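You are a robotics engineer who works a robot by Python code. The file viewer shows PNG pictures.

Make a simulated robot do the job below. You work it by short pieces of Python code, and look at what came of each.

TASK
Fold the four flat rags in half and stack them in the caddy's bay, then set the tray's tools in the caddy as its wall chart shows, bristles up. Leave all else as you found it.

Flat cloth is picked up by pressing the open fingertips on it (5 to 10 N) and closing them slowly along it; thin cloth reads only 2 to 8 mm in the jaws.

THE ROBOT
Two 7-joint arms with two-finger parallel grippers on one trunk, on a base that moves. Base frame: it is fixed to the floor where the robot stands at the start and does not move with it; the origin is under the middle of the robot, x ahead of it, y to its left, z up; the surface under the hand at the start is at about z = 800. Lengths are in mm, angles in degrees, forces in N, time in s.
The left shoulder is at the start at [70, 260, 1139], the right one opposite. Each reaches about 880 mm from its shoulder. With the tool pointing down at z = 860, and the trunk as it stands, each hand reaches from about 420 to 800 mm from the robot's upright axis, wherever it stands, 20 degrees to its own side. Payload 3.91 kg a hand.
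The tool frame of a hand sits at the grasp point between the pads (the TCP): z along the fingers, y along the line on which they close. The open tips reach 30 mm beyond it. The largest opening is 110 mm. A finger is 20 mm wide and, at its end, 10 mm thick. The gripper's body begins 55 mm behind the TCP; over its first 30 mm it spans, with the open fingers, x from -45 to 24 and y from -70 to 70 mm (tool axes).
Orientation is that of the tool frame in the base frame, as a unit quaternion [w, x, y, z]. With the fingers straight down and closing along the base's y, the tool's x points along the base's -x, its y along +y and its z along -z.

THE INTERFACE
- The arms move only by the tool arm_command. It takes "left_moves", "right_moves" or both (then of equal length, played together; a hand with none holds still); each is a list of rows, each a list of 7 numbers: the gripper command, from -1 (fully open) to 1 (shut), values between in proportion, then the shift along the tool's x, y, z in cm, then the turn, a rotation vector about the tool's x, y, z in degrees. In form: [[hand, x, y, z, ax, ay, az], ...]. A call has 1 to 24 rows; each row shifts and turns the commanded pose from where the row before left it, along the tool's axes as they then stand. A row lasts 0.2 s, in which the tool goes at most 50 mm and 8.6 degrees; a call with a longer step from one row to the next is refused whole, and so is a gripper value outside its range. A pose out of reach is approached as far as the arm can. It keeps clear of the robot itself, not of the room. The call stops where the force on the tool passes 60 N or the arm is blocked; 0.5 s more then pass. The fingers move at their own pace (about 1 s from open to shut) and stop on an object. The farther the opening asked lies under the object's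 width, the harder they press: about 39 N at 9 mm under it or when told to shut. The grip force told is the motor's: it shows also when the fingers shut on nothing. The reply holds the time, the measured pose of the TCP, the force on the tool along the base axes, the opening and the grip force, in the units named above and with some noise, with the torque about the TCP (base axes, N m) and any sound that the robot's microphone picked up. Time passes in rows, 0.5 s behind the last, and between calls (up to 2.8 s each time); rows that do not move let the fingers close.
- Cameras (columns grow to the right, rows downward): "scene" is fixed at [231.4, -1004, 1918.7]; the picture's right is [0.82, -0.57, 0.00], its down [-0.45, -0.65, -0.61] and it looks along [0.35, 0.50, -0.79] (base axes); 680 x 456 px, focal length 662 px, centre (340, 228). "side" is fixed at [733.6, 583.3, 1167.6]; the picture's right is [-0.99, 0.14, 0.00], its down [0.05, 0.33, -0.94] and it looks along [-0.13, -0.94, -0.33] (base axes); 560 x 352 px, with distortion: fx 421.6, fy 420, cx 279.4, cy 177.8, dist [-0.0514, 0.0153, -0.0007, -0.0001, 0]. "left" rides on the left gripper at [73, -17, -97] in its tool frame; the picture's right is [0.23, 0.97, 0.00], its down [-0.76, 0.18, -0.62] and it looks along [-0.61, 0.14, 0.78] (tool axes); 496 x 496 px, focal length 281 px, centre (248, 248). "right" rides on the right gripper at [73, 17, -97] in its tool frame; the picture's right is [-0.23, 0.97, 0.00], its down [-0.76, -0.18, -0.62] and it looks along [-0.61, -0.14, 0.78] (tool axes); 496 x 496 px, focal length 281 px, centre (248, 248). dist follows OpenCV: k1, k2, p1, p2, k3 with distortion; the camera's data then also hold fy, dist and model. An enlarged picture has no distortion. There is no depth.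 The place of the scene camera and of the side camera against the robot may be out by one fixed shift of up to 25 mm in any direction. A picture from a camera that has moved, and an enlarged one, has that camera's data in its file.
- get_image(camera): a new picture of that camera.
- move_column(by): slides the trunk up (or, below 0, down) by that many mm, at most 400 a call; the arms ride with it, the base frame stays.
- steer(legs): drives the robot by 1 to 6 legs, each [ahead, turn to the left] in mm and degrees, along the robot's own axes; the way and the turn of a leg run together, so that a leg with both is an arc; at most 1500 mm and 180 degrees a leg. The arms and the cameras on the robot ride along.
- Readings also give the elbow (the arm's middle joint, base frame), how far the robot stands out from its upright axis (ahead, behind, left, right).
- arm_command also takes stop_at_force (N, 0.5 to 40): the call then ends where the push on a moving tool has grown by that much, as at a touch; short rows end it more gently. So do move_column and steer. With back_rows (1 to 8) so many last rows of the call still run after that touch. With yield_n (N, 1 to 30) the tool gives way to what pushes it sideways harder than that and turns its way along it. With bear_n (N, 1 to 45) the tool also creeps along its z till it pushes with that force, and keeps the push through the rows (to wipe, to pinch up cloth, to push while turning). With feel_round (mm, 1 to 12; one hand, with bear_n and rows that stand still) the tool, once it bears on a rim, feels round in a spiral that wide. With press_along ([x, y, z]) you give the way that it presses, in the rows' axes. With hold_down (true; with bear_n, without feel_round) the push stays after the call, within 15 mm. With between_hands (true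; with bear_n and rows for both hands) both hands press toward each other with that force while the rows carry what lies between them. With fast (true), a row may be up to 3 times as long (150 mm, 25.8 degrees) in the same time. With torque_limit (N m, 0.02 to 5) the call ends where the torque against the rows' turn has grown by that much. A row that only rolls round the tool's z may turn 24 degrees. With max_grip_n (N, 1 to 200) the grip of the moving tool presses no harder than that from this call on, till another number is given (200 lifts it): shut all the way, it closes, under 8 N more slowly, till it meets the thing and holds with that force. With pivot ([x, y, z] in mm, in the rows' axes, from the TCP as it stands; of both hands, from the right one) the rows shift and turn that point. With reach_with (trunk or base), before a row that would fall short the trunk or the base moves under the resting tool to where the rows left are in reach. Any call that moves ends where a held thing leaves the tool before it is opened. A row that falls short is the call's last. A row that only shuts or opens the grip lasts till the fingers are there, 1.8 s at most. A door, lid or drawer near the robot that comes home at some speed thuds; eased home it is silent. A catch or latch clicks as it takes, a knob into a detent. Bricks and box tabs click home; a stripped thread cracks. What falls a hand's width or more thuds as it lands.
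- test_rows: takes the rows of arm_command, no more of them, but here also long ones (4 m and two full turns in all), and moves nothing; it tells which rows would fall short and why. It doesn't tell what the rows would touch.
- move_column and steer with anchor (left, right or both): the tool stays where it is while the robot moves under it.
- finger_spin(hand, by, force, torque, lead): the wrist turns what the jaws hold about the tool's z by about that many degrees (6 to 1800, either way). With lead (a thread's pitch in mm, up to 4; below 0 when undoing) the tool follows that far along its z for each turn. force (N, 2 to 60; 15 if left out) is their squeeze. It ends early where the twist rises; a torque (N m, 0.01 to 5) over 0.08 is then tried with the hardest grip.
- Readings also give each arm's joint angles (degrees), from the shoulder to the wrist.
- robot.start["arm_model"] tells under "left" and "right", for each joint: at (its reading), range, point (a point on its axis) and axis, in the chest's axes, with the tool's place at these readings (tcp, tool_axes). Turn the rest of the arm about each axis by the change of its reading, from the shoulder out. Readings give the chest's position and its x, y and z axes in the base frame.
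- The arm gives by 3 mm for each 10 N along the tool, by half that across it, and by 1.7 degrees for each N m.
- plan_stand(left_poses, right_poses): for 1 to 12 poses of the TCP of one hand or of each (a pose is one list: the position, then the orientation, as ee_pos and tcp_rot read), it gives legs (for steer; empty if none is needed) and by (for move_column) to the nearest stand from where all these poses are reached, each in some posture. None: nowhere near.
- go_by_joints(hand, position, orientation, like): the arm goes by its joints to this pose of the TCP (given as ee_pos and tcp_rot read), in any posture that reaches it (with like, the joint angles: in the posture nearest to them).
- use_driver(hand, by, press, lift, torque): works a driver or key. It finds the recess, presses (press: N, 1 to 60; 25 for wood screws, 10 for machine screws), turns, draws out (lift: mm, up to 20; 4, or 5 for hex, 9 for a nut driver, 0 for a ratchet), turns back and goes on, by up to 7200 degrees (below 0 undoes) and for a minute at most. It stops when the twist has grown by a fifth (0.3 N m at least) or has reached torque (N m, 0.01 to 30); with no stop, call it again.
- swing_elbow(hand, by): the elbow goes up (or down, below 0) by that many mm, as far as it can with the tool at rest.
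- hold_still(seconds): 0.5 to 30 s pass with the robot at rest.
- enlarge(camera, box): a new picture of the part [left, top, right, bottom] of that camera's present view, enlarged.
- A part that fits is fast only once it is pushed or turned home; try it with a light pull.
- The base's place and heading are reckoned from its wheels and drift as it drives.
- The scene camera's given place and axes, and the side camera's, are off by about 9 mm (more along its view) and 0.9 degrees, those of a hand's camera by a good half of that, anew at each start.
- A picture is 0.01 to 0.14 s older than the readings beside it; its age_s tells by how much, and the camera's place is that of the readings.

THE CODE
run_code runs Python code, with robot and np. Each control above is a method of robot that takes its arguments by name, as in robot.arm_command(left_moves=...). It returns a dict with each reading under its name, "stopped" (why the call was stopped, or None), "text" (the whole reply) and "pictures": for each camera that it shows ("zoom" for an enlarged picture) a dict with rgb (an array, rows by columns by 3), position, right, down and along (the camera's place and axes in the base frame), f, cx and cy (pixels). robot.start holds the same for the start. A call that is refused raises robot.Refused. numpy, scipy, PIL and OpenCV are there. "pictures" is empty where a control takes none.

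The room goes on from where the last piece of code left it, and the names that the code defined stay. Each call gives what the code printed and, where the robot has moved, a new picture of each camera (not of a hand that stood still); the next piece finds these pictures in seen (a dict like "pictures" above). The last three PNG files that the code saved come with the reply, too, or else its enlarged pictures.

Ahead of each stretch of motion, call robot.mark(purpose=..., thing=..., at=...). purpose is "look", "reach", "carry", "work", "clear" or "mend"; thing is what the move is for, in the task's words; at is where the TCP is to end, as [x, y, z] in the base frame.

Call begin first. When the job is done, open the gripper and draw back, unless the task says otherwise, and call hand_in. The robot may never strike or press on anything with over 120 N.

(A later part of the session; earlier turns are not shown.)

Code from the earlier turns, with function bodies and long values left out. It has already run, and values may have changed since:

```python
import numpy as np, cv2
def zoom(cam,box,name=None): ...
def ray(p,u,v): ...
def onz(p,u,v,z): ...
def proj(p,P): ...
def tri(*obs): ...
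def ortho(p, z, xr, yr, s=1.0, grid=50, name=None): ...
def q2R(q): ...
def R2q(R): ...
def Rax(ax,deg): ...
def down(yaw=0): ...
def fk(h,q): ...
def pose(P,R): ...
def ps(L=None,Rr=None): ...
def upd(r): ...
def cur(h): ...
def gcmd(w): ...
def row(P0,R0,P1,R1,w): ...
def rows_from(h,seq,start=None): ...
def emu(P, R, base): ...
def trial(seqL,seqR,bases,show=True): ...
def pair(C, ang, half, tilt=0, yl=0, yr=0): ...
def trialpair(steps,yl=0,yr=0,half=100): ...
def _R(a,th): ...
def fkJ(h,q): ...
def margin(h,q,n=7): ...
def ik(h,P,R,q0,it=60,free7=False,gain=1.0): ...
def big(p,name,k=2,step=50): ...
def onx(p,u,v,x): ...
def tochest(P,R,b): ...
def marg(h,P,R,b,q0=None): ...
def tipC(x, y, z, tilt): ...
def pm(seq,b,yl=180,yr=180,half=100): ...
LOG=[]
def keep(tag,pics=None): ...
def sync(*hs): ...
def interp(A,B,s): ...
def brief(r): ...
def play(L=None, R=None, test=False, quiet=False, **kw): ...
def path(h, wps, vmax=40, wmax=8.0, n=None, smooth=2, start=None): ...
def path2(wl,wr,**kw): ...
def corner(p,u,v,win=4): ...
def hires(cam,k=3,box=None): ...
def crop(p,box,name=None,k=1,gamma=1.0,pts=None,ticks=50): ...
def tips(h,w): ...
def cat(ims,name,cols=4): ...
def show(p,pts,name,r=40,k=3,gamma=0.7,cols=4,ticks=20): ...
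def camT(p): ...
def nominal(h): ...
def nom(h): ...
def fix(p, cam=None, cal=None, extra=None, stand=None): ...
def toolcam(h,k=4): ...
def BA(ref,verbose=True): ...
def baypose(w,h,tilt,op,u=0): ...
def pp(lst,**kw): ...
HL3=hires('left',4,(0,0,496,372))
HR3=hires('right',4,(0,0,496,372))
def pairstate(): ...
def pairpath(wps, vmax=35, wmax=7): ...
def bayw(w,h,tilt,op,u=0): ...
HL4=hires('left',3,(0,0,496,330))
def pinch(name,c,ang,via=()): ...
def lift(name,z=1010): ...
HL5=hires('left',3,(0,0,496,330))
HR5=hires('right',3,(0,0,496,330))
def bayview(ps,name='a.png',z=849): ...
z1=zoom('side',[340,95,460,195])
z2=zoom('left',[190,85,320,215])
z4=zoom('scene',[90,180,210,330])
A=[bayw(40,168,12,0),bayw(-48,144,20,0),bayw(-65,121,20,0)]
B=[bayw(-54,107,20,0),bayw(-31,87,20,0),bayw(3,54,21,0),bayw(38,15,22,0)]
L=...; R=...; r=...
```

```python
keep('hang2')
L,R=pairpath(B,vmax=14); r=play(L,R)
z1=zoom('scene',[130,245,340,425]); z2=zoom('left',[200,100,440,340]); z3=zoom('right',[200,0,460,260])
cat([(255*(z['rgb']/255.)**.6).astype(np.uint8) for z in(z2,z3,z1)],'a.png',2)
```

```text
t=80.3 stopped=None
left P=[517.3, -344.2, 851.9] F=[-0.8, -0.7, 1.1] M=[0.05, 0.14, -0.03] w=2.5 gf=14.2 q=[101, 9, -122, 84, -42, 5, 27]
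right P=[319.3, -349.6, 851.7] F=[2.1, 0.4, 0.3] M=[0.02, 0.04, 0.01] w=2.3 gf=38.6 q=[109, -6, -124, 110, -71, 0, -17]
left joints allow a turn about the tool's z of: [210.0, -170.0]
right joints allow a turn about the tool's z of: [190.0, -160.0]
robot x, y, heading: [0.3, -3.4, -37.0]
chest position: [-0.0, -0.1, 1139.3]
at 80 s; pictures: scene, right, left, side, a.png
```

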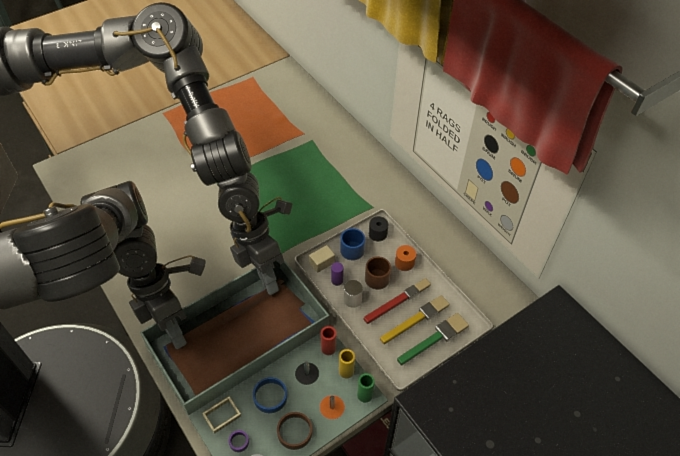

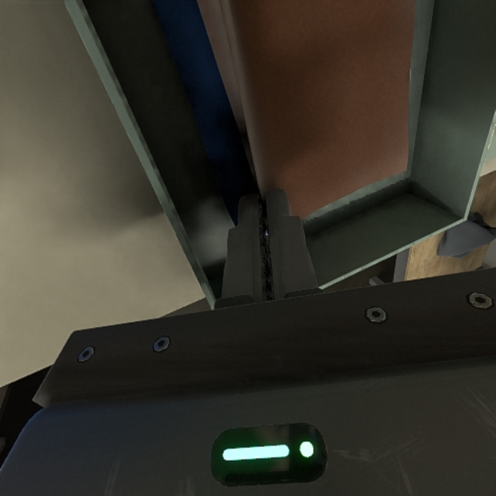

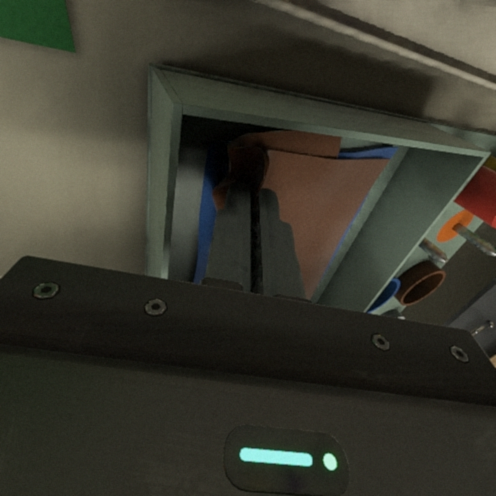

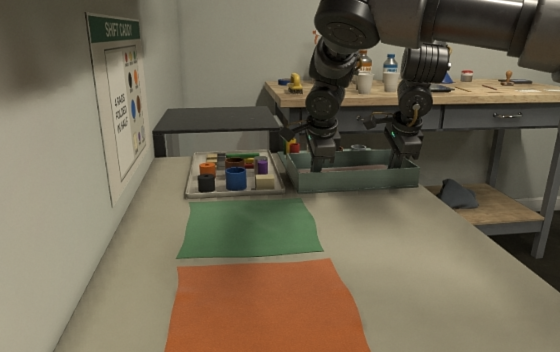

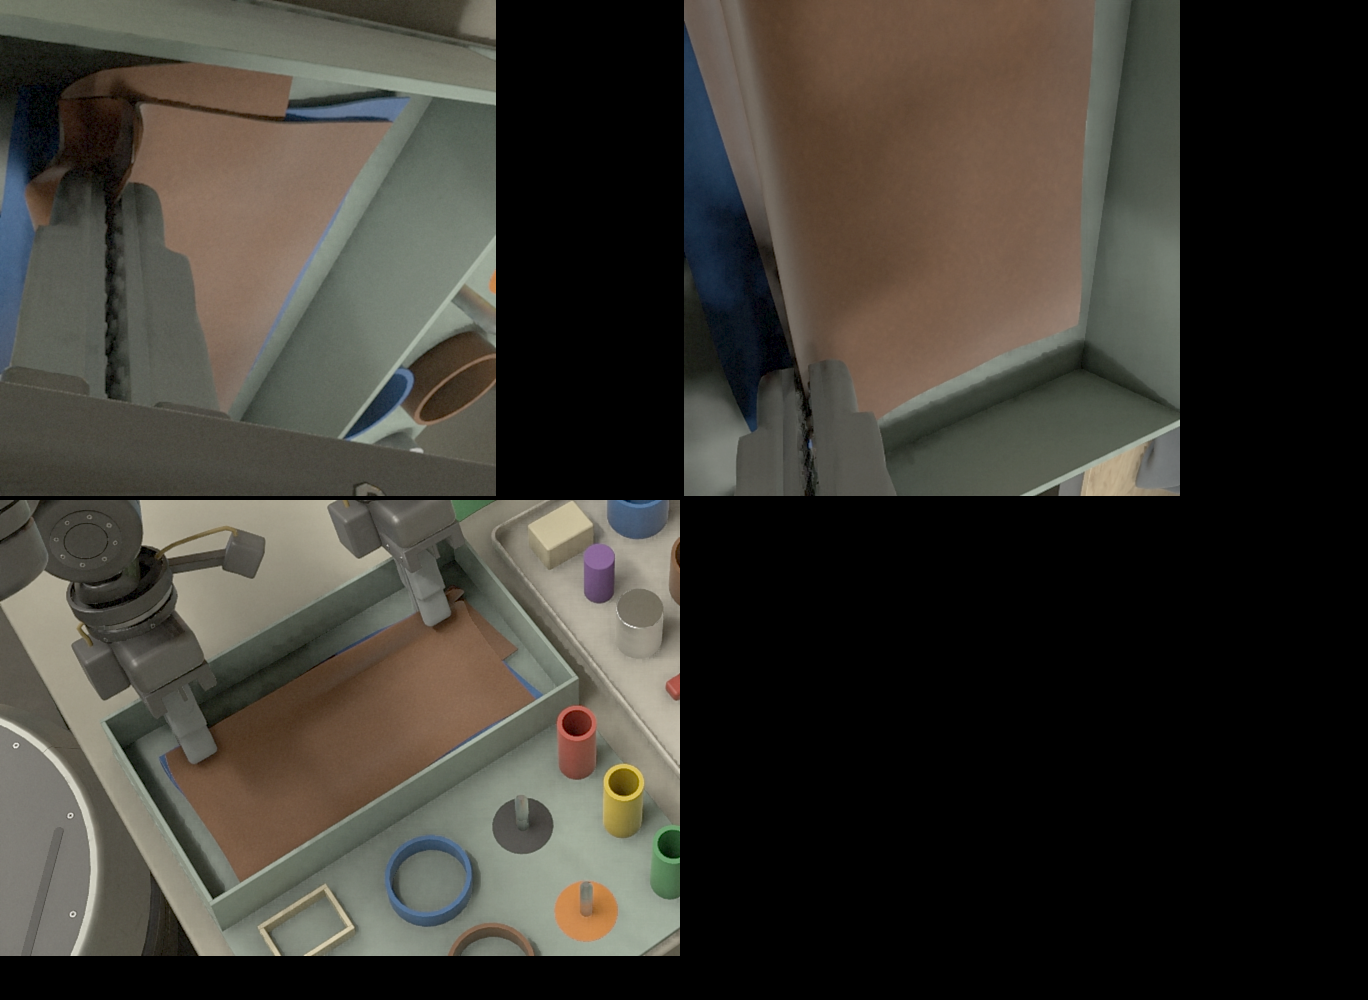

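```python
A=[bayw(3,58,21,0),bayw(-40,110,22,0),bayw(-62,165,24,0),bayw(-98,166,28,0),bayw(-98,112,28,0)]
B=[bayw(-55,88,26,0),bayw(0,56,24,0),bayw(25,35,23,0),bayw(39,15,22,0)]
L,R=pairpath(A+B,vmax=24); r=play(L,R,test=True)
if 'every row' in r['text']:
    L,R=pairpath(A,vmax=22)
    robot.mark(purpose='mend',thing='brown rag',at=[float(v) for v in L[-1][0]])
    r=play(L,R)
    z1=zoom('scene',[130,245,340,425]); z2=zoom('left',[130,40,370,280]); z3=zoom('side',[280,100,420,190])
    cat([(255*(z['rgb']/255.)**.6).astype(np.uint8) for z in(z2,z3,z1)],'a.png',2)
```

```text
TEST 20 every row is in reach
t=83.6 stopped=None
left P=[520.9, -477.9, 947.3] F=[-0.6, -0.1, 0.5] M=[0.05, 0.1, -0.04] w=2.5 gf=14.1 q=[104, -8, -120, 50, -42, 24, 22]
right P=[322.6, -482.9, 947.6] F=[1.7, 0.0, -0.1] M=[0.06, 0.05, -0.02] w=2.3 gf=38.6 q=[121, 6, -130, 107, -71, 4, -36]
left joints allow a turn about the tool's z of: [220.0, -240.0]
right joints allow a turn about the tool's z of: [210.0, -140.0]
robot x, y, heading: [0.3, -3.4, -37.0]
chest position: [-0.0, -0.5, 1140.2]
at 85 s; pictures: scene, right, left, side, a.png
```

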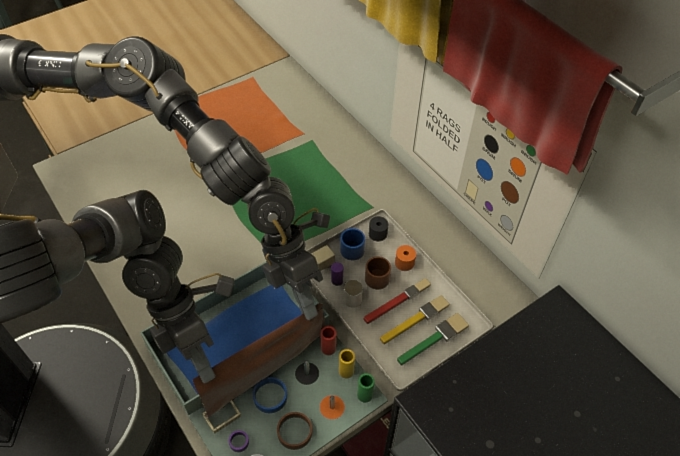

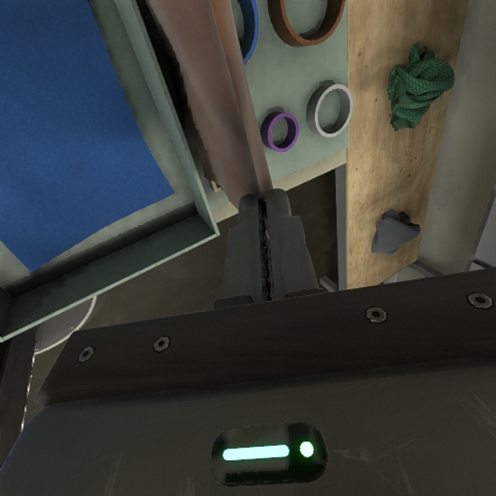

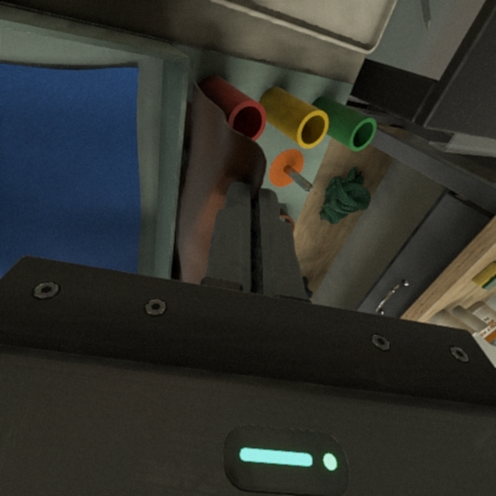

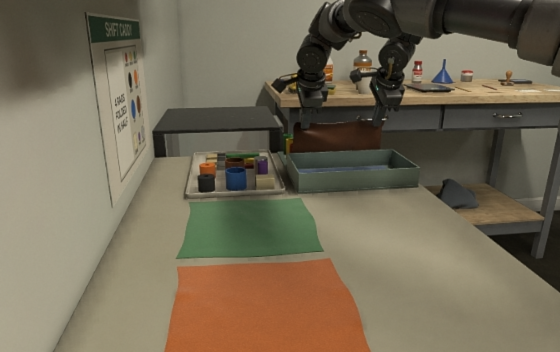

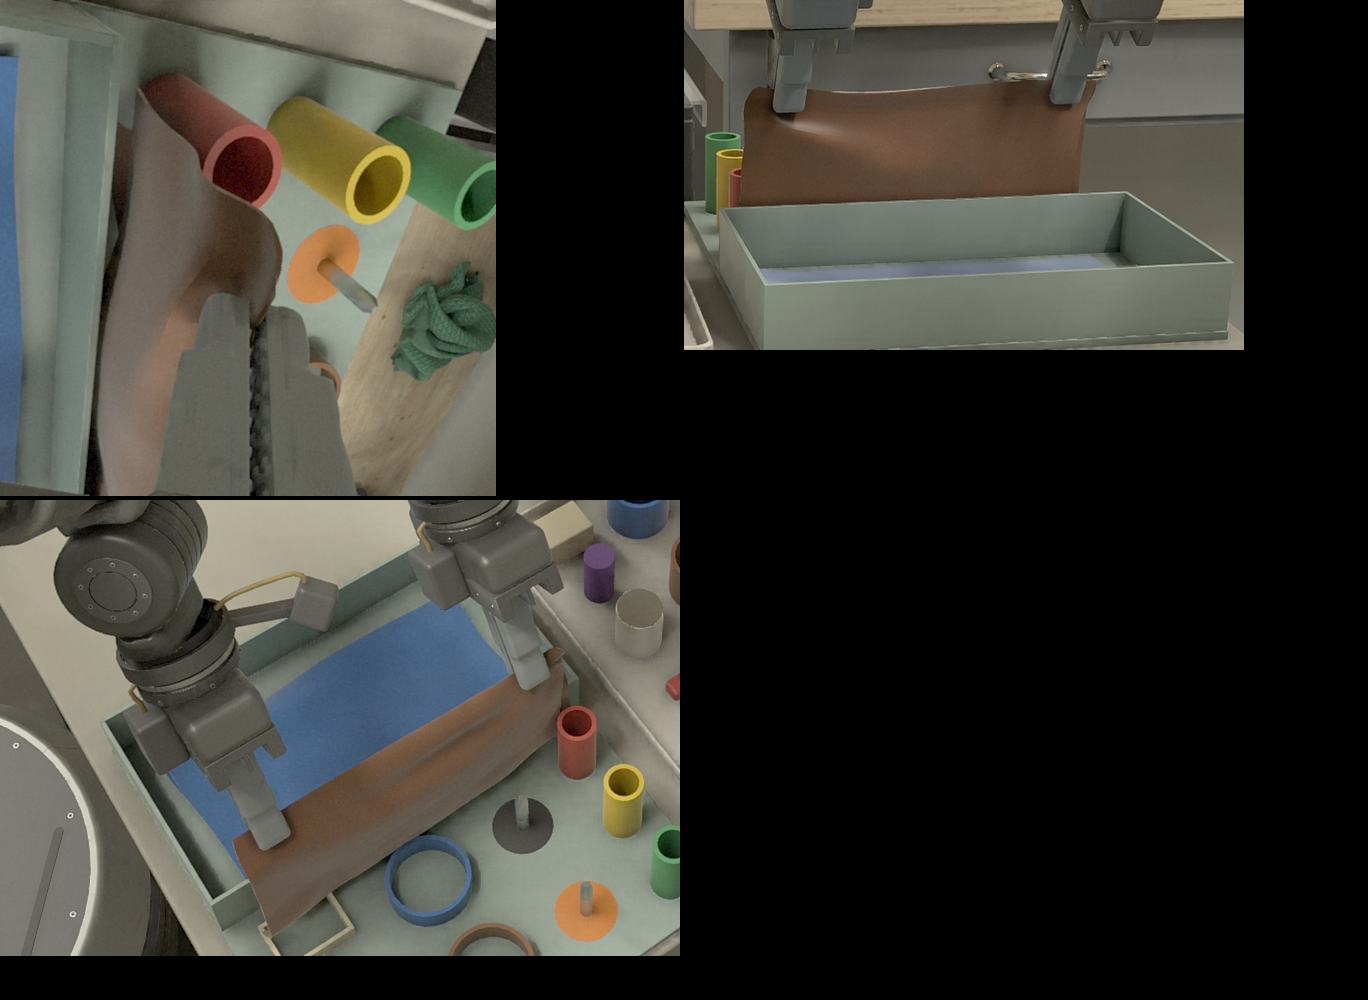

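```python
keep('hang2b'); a=hires('left',3,(0,0,330,330)); b_=hires('right',3,(0,0,330,330))
bayview([a,HL3],'a.png',808); bayview([b_,HR3],'b.png',808)
z2=zoom('left',[160,60,270,170]); z3=zoom('scene',[290,300,350,370]); z4=zoom('right',[130,60,270,230])
cat([(255*(z['rgb']/255.)**.5).astype(np.uint8) for z in(z2,z4,z3)],'c.png',2)
```

```text
at 85 s; pictures: a.png, b.png, c.png
```

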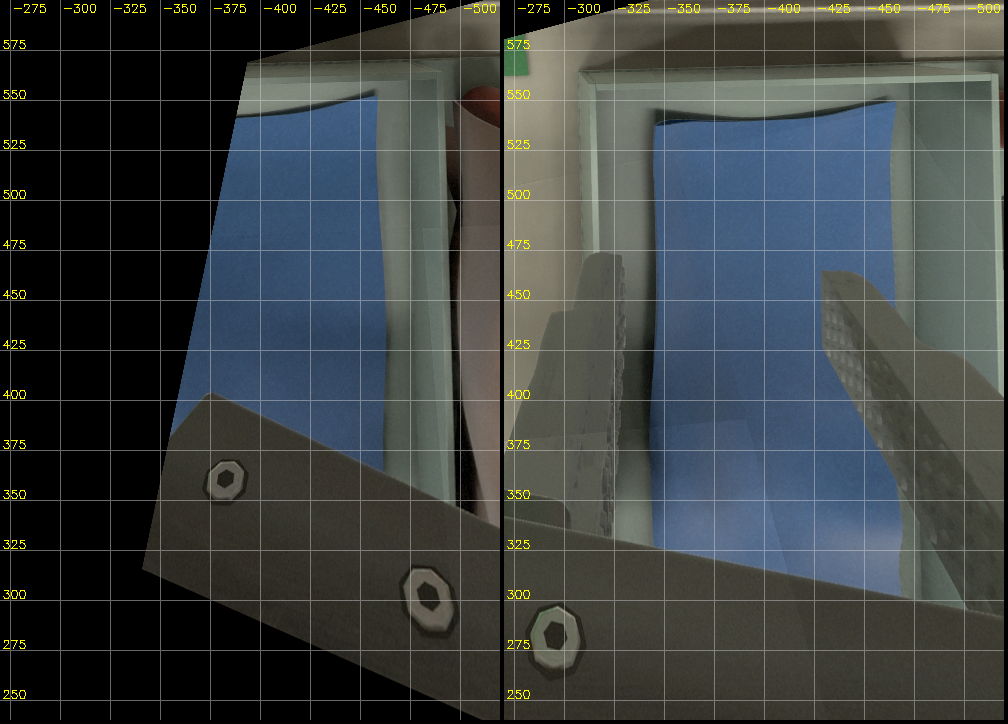

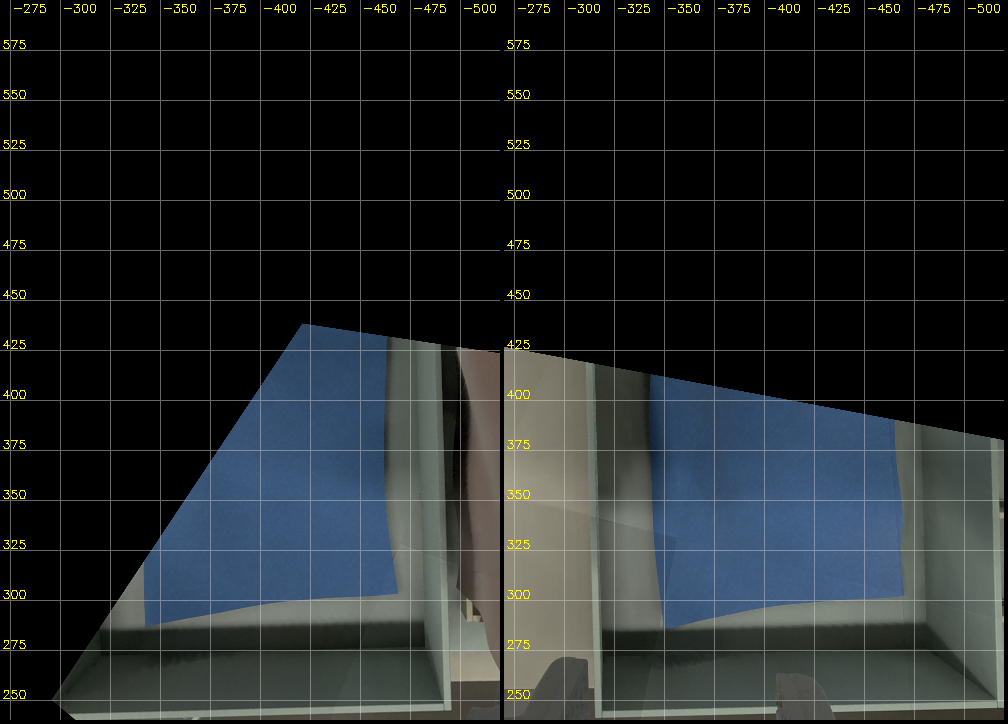

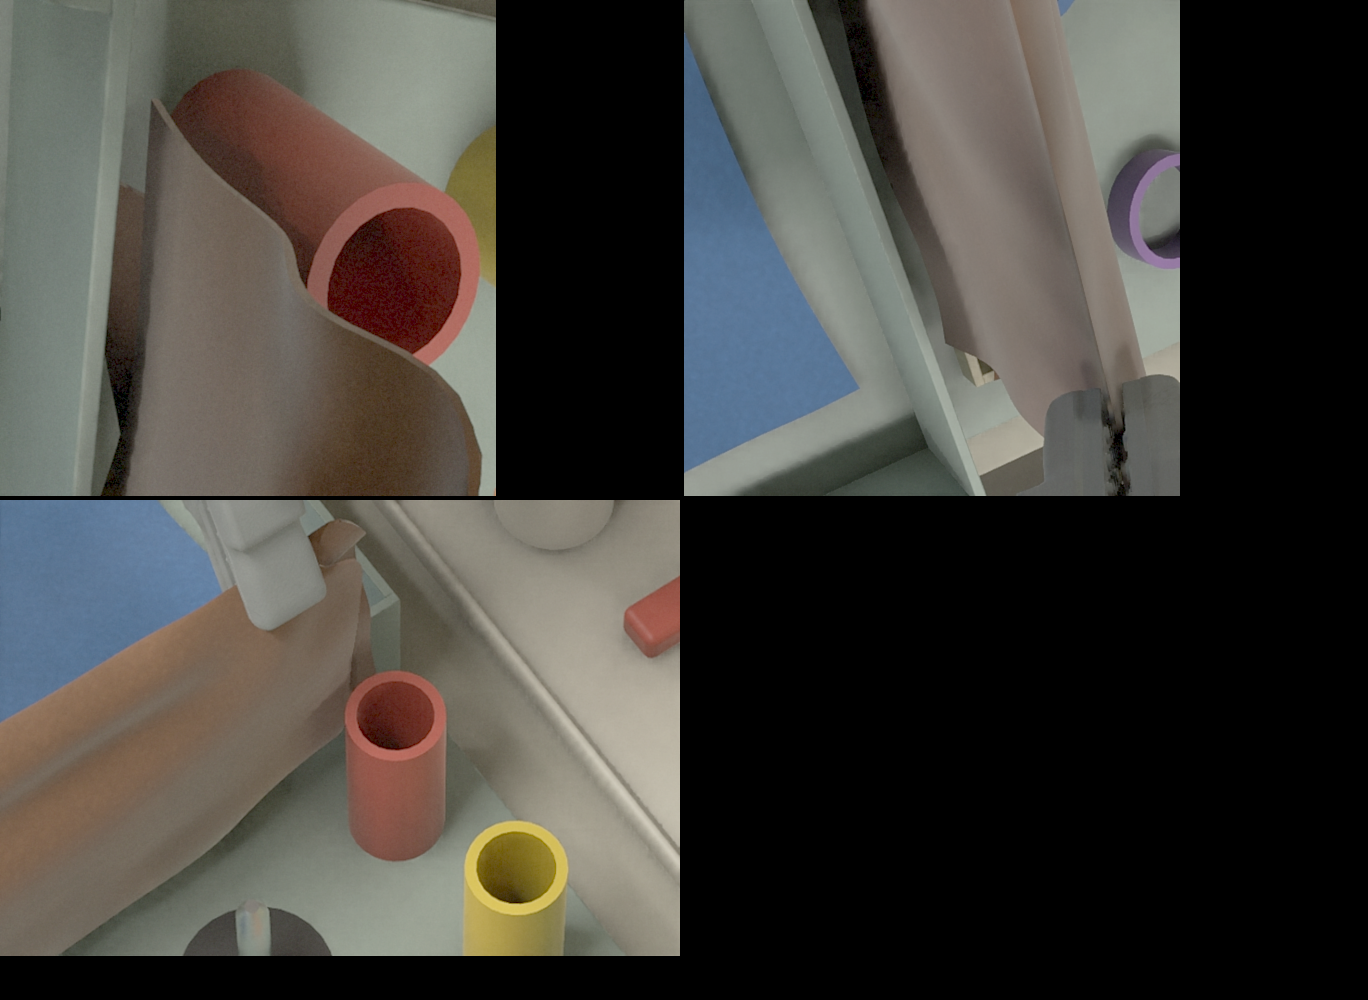

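```python
L,R=pairpath(B,vmax=13)
robot.mark(purpose='mend',thing='brown rag',at=[float(v) for v in L[-1][0]])
r=play(L,R)
z1=zoom('scene',[130,245,340,425]); z2=zoom('left',[200,100,440,340]); z3=zoom('right',[200,0,460,260])
cat([(255*(z['rgb']/255.)**.6).astype(np.uint8) for z in(z2,z3,z1)],'a.png',2)
```

```text
t=88.3 stopped=None
left P=[517.4, -343.3, 852.0] F=[-0.6, 0.0, 0.7] M=[-0.02, 0.09, -0.04] w=2.5 gf=14.5 q=[101, 10, -121, 84, -41, 4, 27]
right P=[319.4, -348.9, 851.9] F=[1.7, -0.1, 0.1] M=[0.04, 0.03, 0.0] w=2.3 gf=38.5 q=[110, -7, -125, 110, -70, 1, -16]
left joints allow a turn about the tool's z of: [210.0, -170.0]
right joints allow a turn about the tool's z of: [190.0, -160.0]
robot x, y, heading: [0.3, -3.4, -37.0]
chest position: [-0.0, -0.4, 1139.1]
at 88 s; pictures: scene, right, left, side, a.png
```

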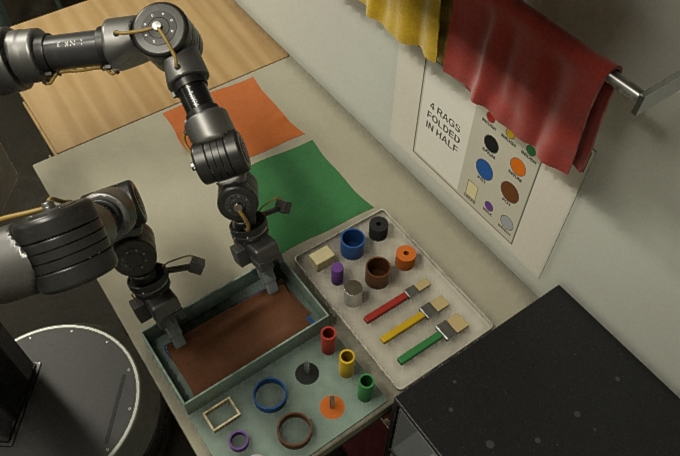

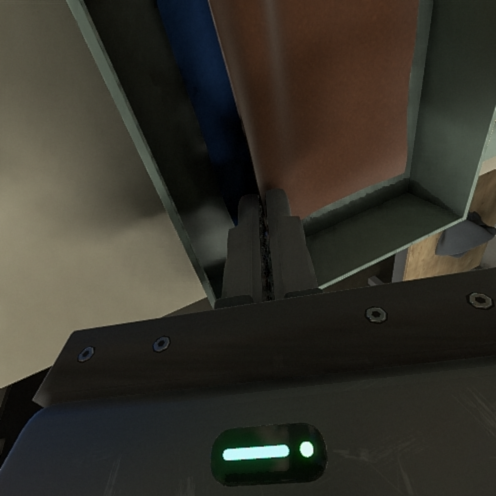

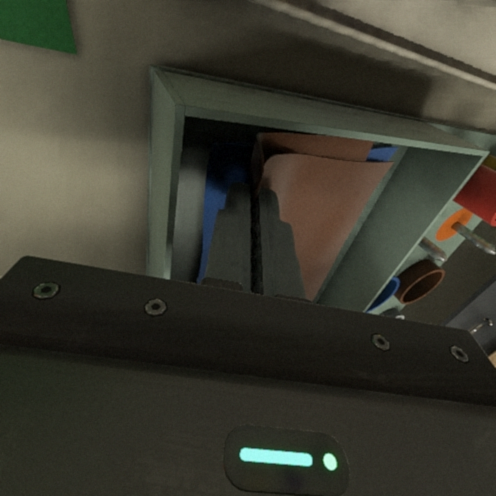

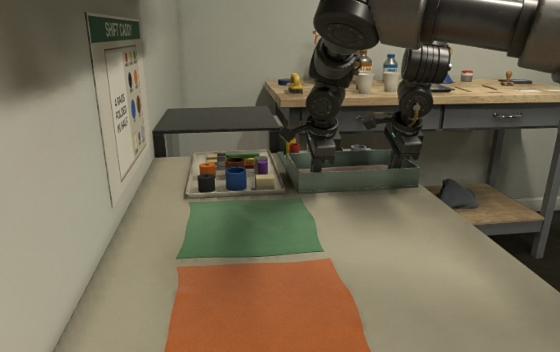

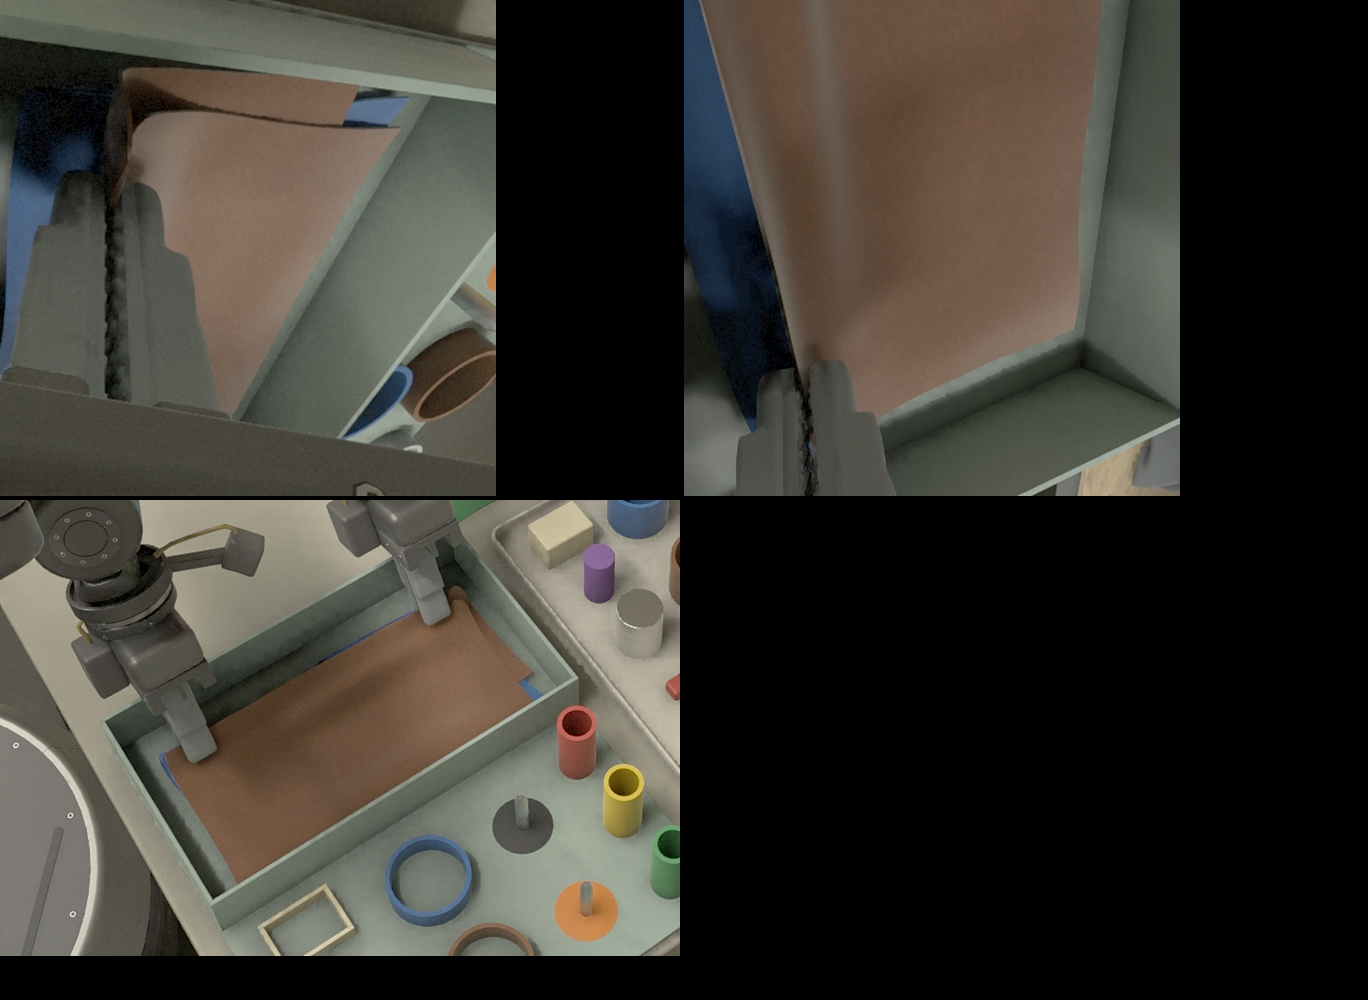

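```python
keep('laid2'); a=hires('left',4,(120,0,496,330)); b_=hires('right',3,(120,0,496,330))
bayview([a,b_],'a.png',812)
z1=zoom('scene',[255,270,335,330]); z2=zoom('scene',[155,335,235,400])
cat([(255*(z['rgb']/255.)**.5).astype(np.uint8) for z in(z1,z2)],'b.png',2)
```

```text
at 88 s; pictures: a.png, b.png
```

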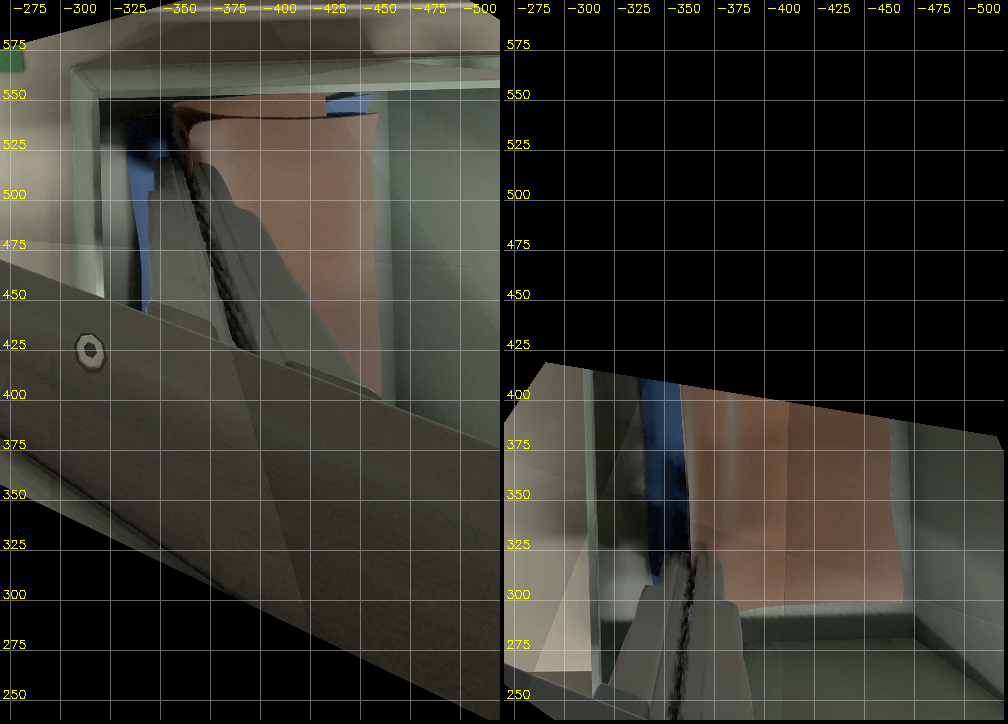

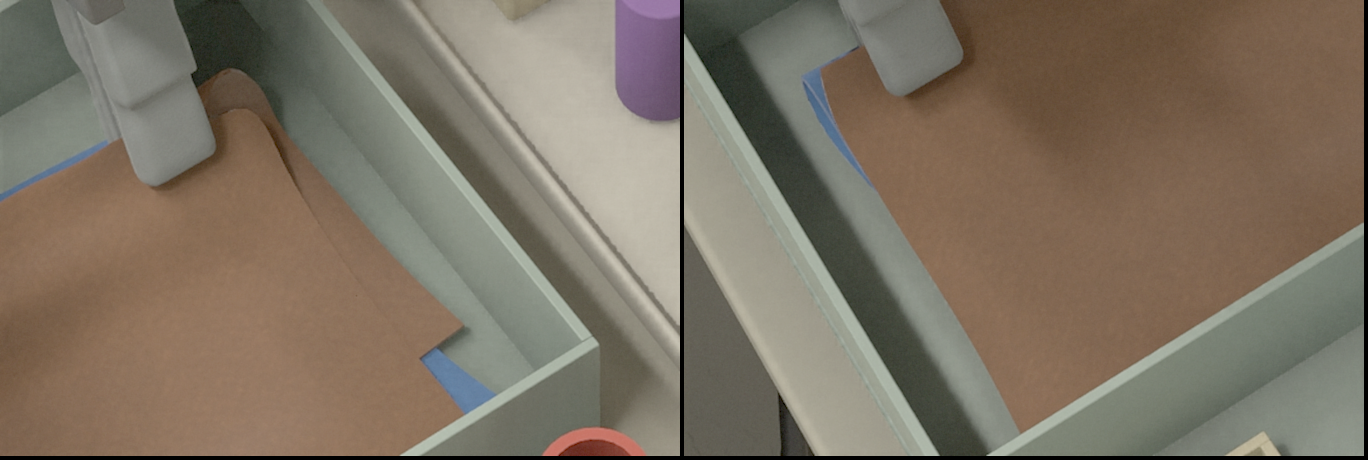

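```python
def letgo(name,w0=41):
    s=[baypose(w0,14,22,0),baypose(w0,14,22,15),baypose(w0+3,22,22,15),baypose(w0+8,35,22,15),baypose(w0+14,55,21,18),baypose(w0+18,80,18,28),baypose(w0+20,105,14,42),baypose(w0+20,120,12,56)]
    robot.mark(purpose='clear',thing=name,at=[float(v) for v in s[-1][0][0]])
    return play([x[0] for x in s],[x[1] for x in s])
r=letgo('brown rag')
keep('done2'); HL6=hires('left',4,(120,0,496,330)); HR6=hires('right',4,(120,0,496,330))
bayview([HL6,HR6],'a.png',813)
z1=zoom('scene',[145,260,335,410]); z2=zoom('side',[295,140,415,195])
cat([(255*(z['rgb']/255.)**.6).astype(np.uint8) for z in(z1,z2)],'b.png',2)
```

```text
t=90.5 stopped=None
left P=[516.6, -326.2, 959.3] F=[0.3, -0.2, 0.1] M=[0.01, 0.05, -0.02] w=55.4 gf=0.0 q=[114, 6, -120, 81, -55, 22, 28]
right P=[318.6, -332.0, 959.1] F=[0.1, 0.6, -0.4] M=[-0.08, 0.01, -0.01] w=55.6 gf=0.0 q=[121, 2, -114, 114, -69, 16, -21]
left joints allow a turn about the tool's z of: [210.0, -150.0]
right joints allow a turn about the tool's z of: [190.0, -150.0]
robot x, y, heading: [0.3, -3.4, -37.0]
chest position: [-0.1, 0.0, 1139.3]
at 91 s; pictures: scene, right, left, side, a.png, b.png
```

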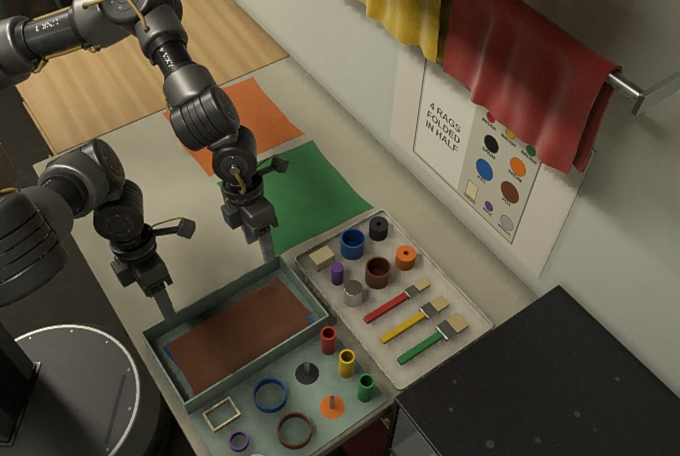

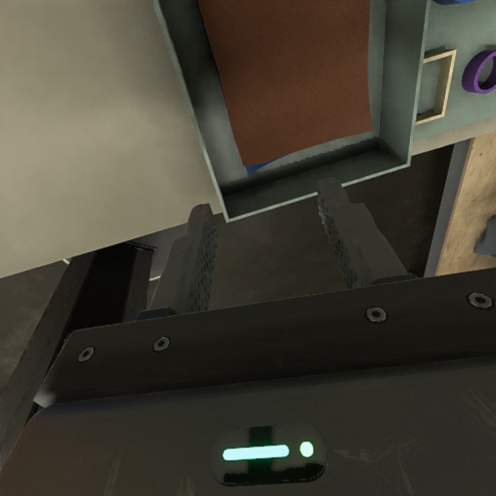

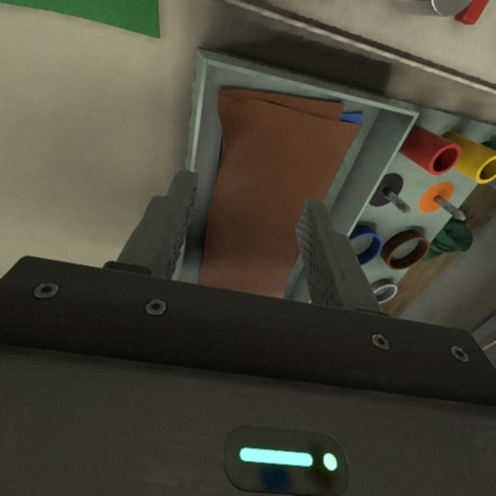

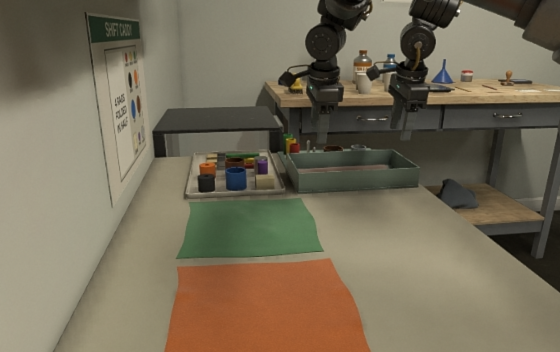

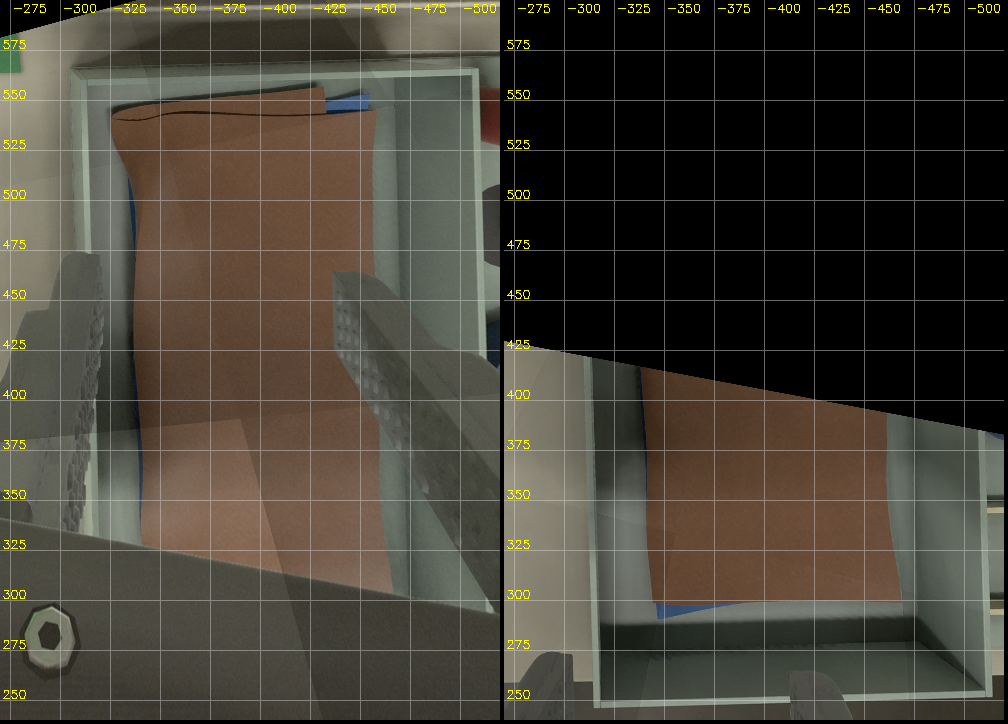

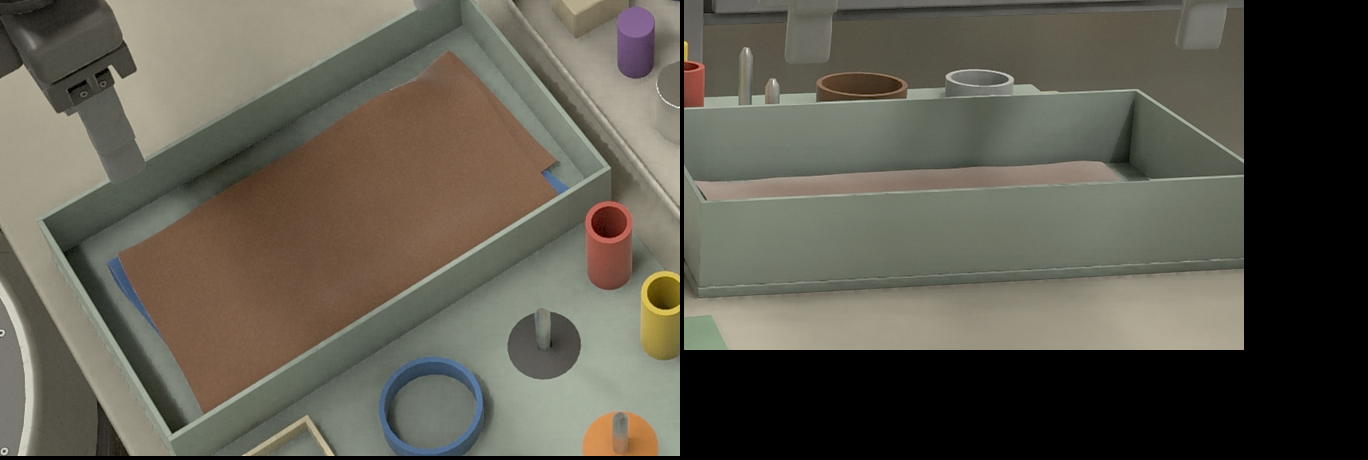

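```python
p=fix(LOG[1]['pics']['right'],'right')
crop(p,(280,80,496,280),'a.png',4,0.5,ticks=20)
print([np.round(onz(p,u,v,0)) for u,v in [(307,122),(314,114),(311,118),(470,91),(383,163)]])
for i in range(len(LOG)): print(i,LOG[i]['tag'],end='; ')
q=[l for l in LOG if l['tag']=='lift2'][0]['pics']['left']; crop(q,(0,0,250,250),'b.png',3,0.5,ticks=20)
q=[l for l in LOG if l['tag']=='overblue'][0]['pics']['right']; crop(q,(0,130,300,400),'c.png',3,0.45,ticks=20);
```

```text
[array([ 282., -660.,    0.]), array([ 281., -623.,    0.]), array([ 283., -640.,    0.]), array([ 647., -207.,    0.]), array([ 645., -561.,    0.])]
0 start; 1 turn1; 2 overblue; 3 pinched; 4 lifted; 5 hang1; 6 laid1; 7 done1; 8 turn2; 9 lift2; 10 turn3; 11 hang2; 12 hang2b; 13 laid2; 14 done2;
at 91 s; pictures: a.png, b.png, c.png
```

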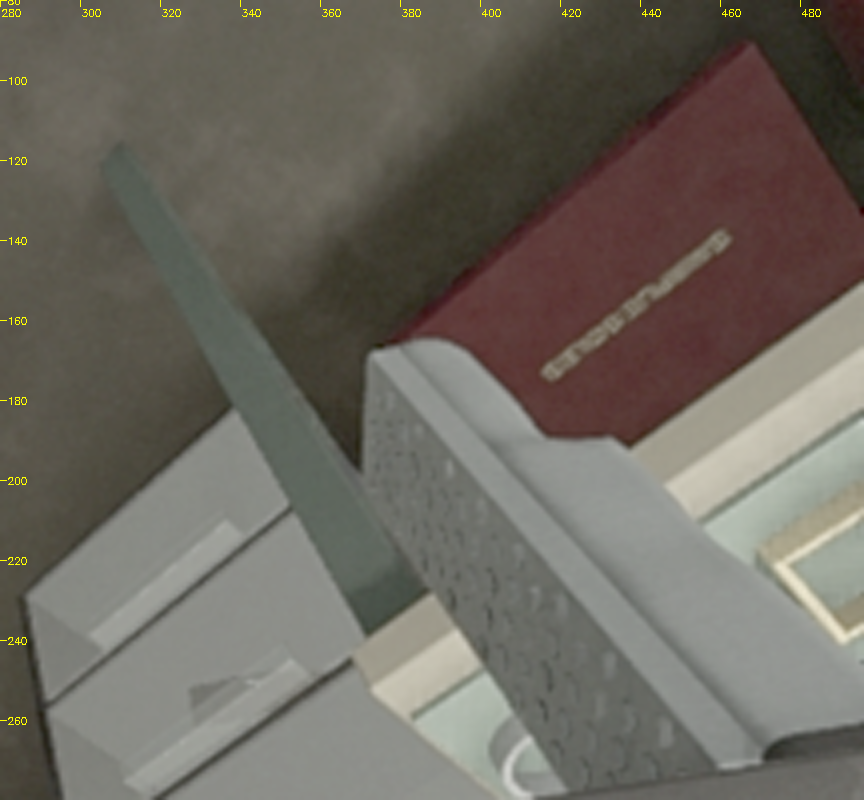

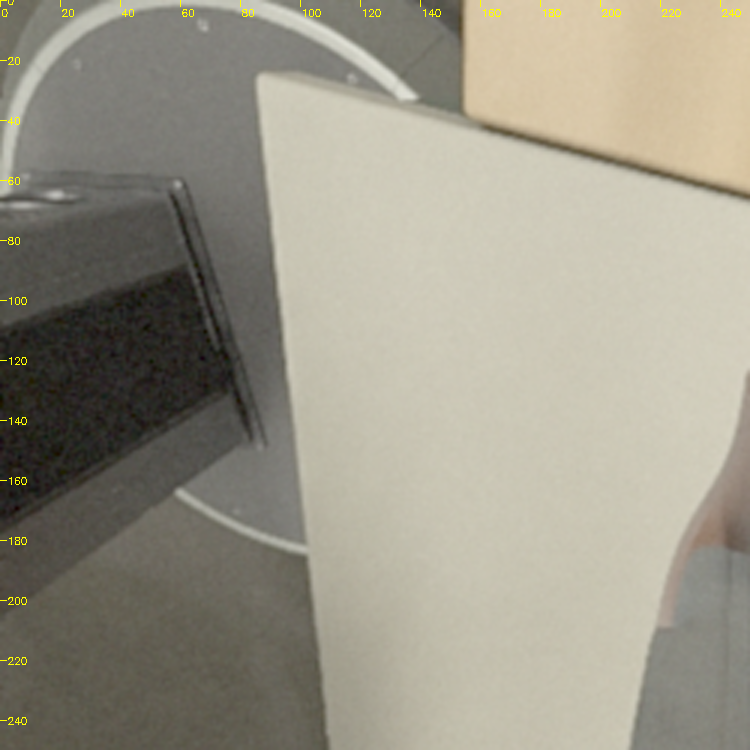

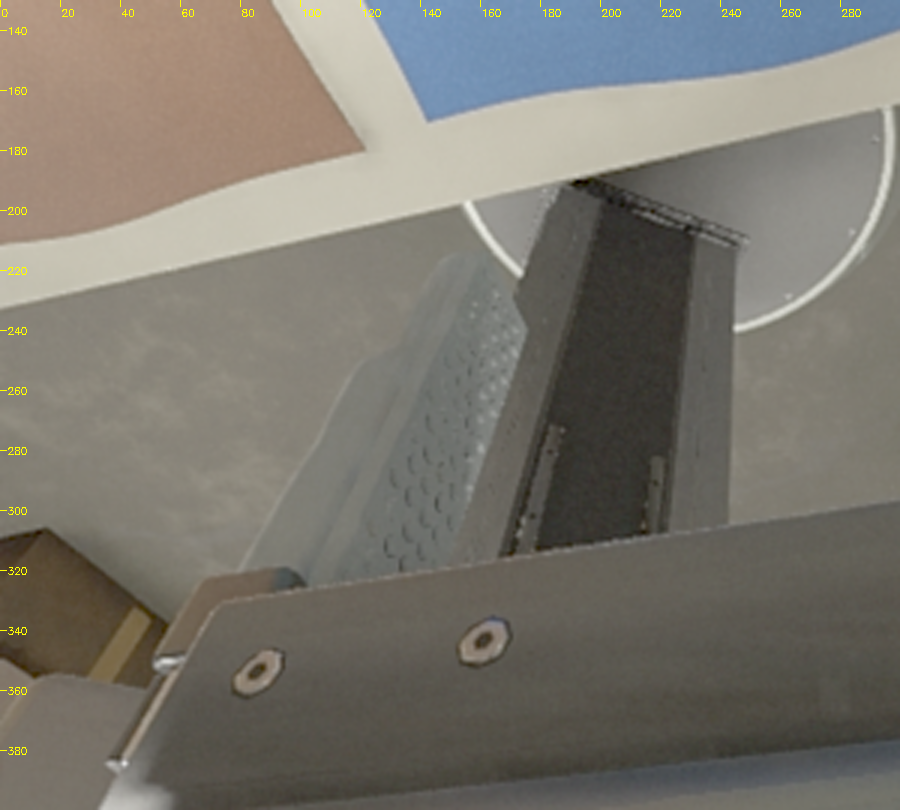

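```python
bayseq2=[(tipC(419,-494,925,28),1.5,-28),(tipC(419,-461,935,20),1.5,-20),(tipC(419,-355,828,22),1.5,-22),(tipC(419,-335,935,12),1.5,-12)]
for d in (70,90,110):
    bx,by=d*np.cos(np.radians(-37)),-3+d*np.sin(np.radians(-37))
    for dz in (0,80):
        print(d,dz,'bay',[(th,int(min(pm(bayseq2,(bx,by,th,dz))))) for th in(-34,-37,-40,-43)],
          'green',[(th,int(min(pm([([682,-165,830],90,0),([682,-165,1015],90,0)],(bx,by,th,dz))))) for th in(-20,-15,-10)],
          'orange',[(th,int(min(pm([([682,108,830],90,0),([682,108,1015],90,0)],(bx,by,th,dz))))) for th in(5,10,15)])
```

```text
70 0 bay [(-34, 12), (-37, 10), (-40, 8), (-43, 7)] green [(-20, -93), (-15, 2), (-10, 11)] orange [(5, 6), (10, 12), (15, 3)]
70 80 bay [(-34, 11), (-37, 9), (-40, 7), (-43, 5)] green [(-20, -194), (-15, 0), (-10, 16)] orange [(5, 4), (10, 16), (15, 2)]
90 0 bay [(-34, 10), (-37, 9), (-40, 7), (-43, 5)] green [(-20, -7), (-15, 9), (-10, 15)] orange [(5, 7), (10, 14), (15, 10)]
90 80 bay [(-34, 9), (-37, 8), (-40, 6), (-43, 4)] green [(-20, -72), (-15, 9), (-10, 19)] orange [(5, 5), (10, 15), (15, 15)]
110 0 bay [(-34, 7), (-37, 7), (-40, 6), (-43, 4)] green [(-20, 4), (-15, 13), (-10, 17)] orange [(5, 7), (10, 15), (15, 14)]
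110 80 bay [(-34, 7), (-37, 6), (-40, 4), (-43, 3)] green [(-20, 1), (-15, 12), (-10, 20)] orange [(5, 5), (10, 15), (15, 18)]
at 91 s; pictures: none, as the robot has not moved
```

```python
robot.mark(purpose='reach',thing='green rag',at=[682,-65,960])
r=upd(robot.steer(legs=[[95,0],[0,27]])); brief(r); sync()
keep('turn4'); HL7=hires('left',3,(0,0,496,330)); HR7=hires('right',3,(0,0,496,330))
a=ortho(fix(HL7),801.5,(520,860),(-330,10),1.8,grid=25); b_=ortho(fix(HR7),801.5,(520,860),(-330,10),1.8,grid=25); c=ortho(fix(HL4),801.5,(520,860),(-330,10),1.8,grid=25)
cat([a,b_],'a.png',2); cat([c],'b.png',1)
```

```text
t=93.1 stopped=None
left P=[685.0, -122.8, 958.1] F=[0.2, 0.4, -0.3] M=[-0.07, 0.03, -0.02] w=55.4 gf=0.1 q=[114, 6, -120, 81, -55, 22, 28]
right P=[510.3, -215.8, 958.3] F=[0.4, 0.4, -0.2] M=[-0.05, 0.05, -0.01] w=55.6 gf=0.1 q=[122, 2, -115, 114, -68, 16, -21]
robot x, y, heading: [78.0, -56.7, -10.7]
chest position: [77.6, -59.2, 1138.9]
at 93 s; pictures: scene, right, left, side, a.png, b.png
```

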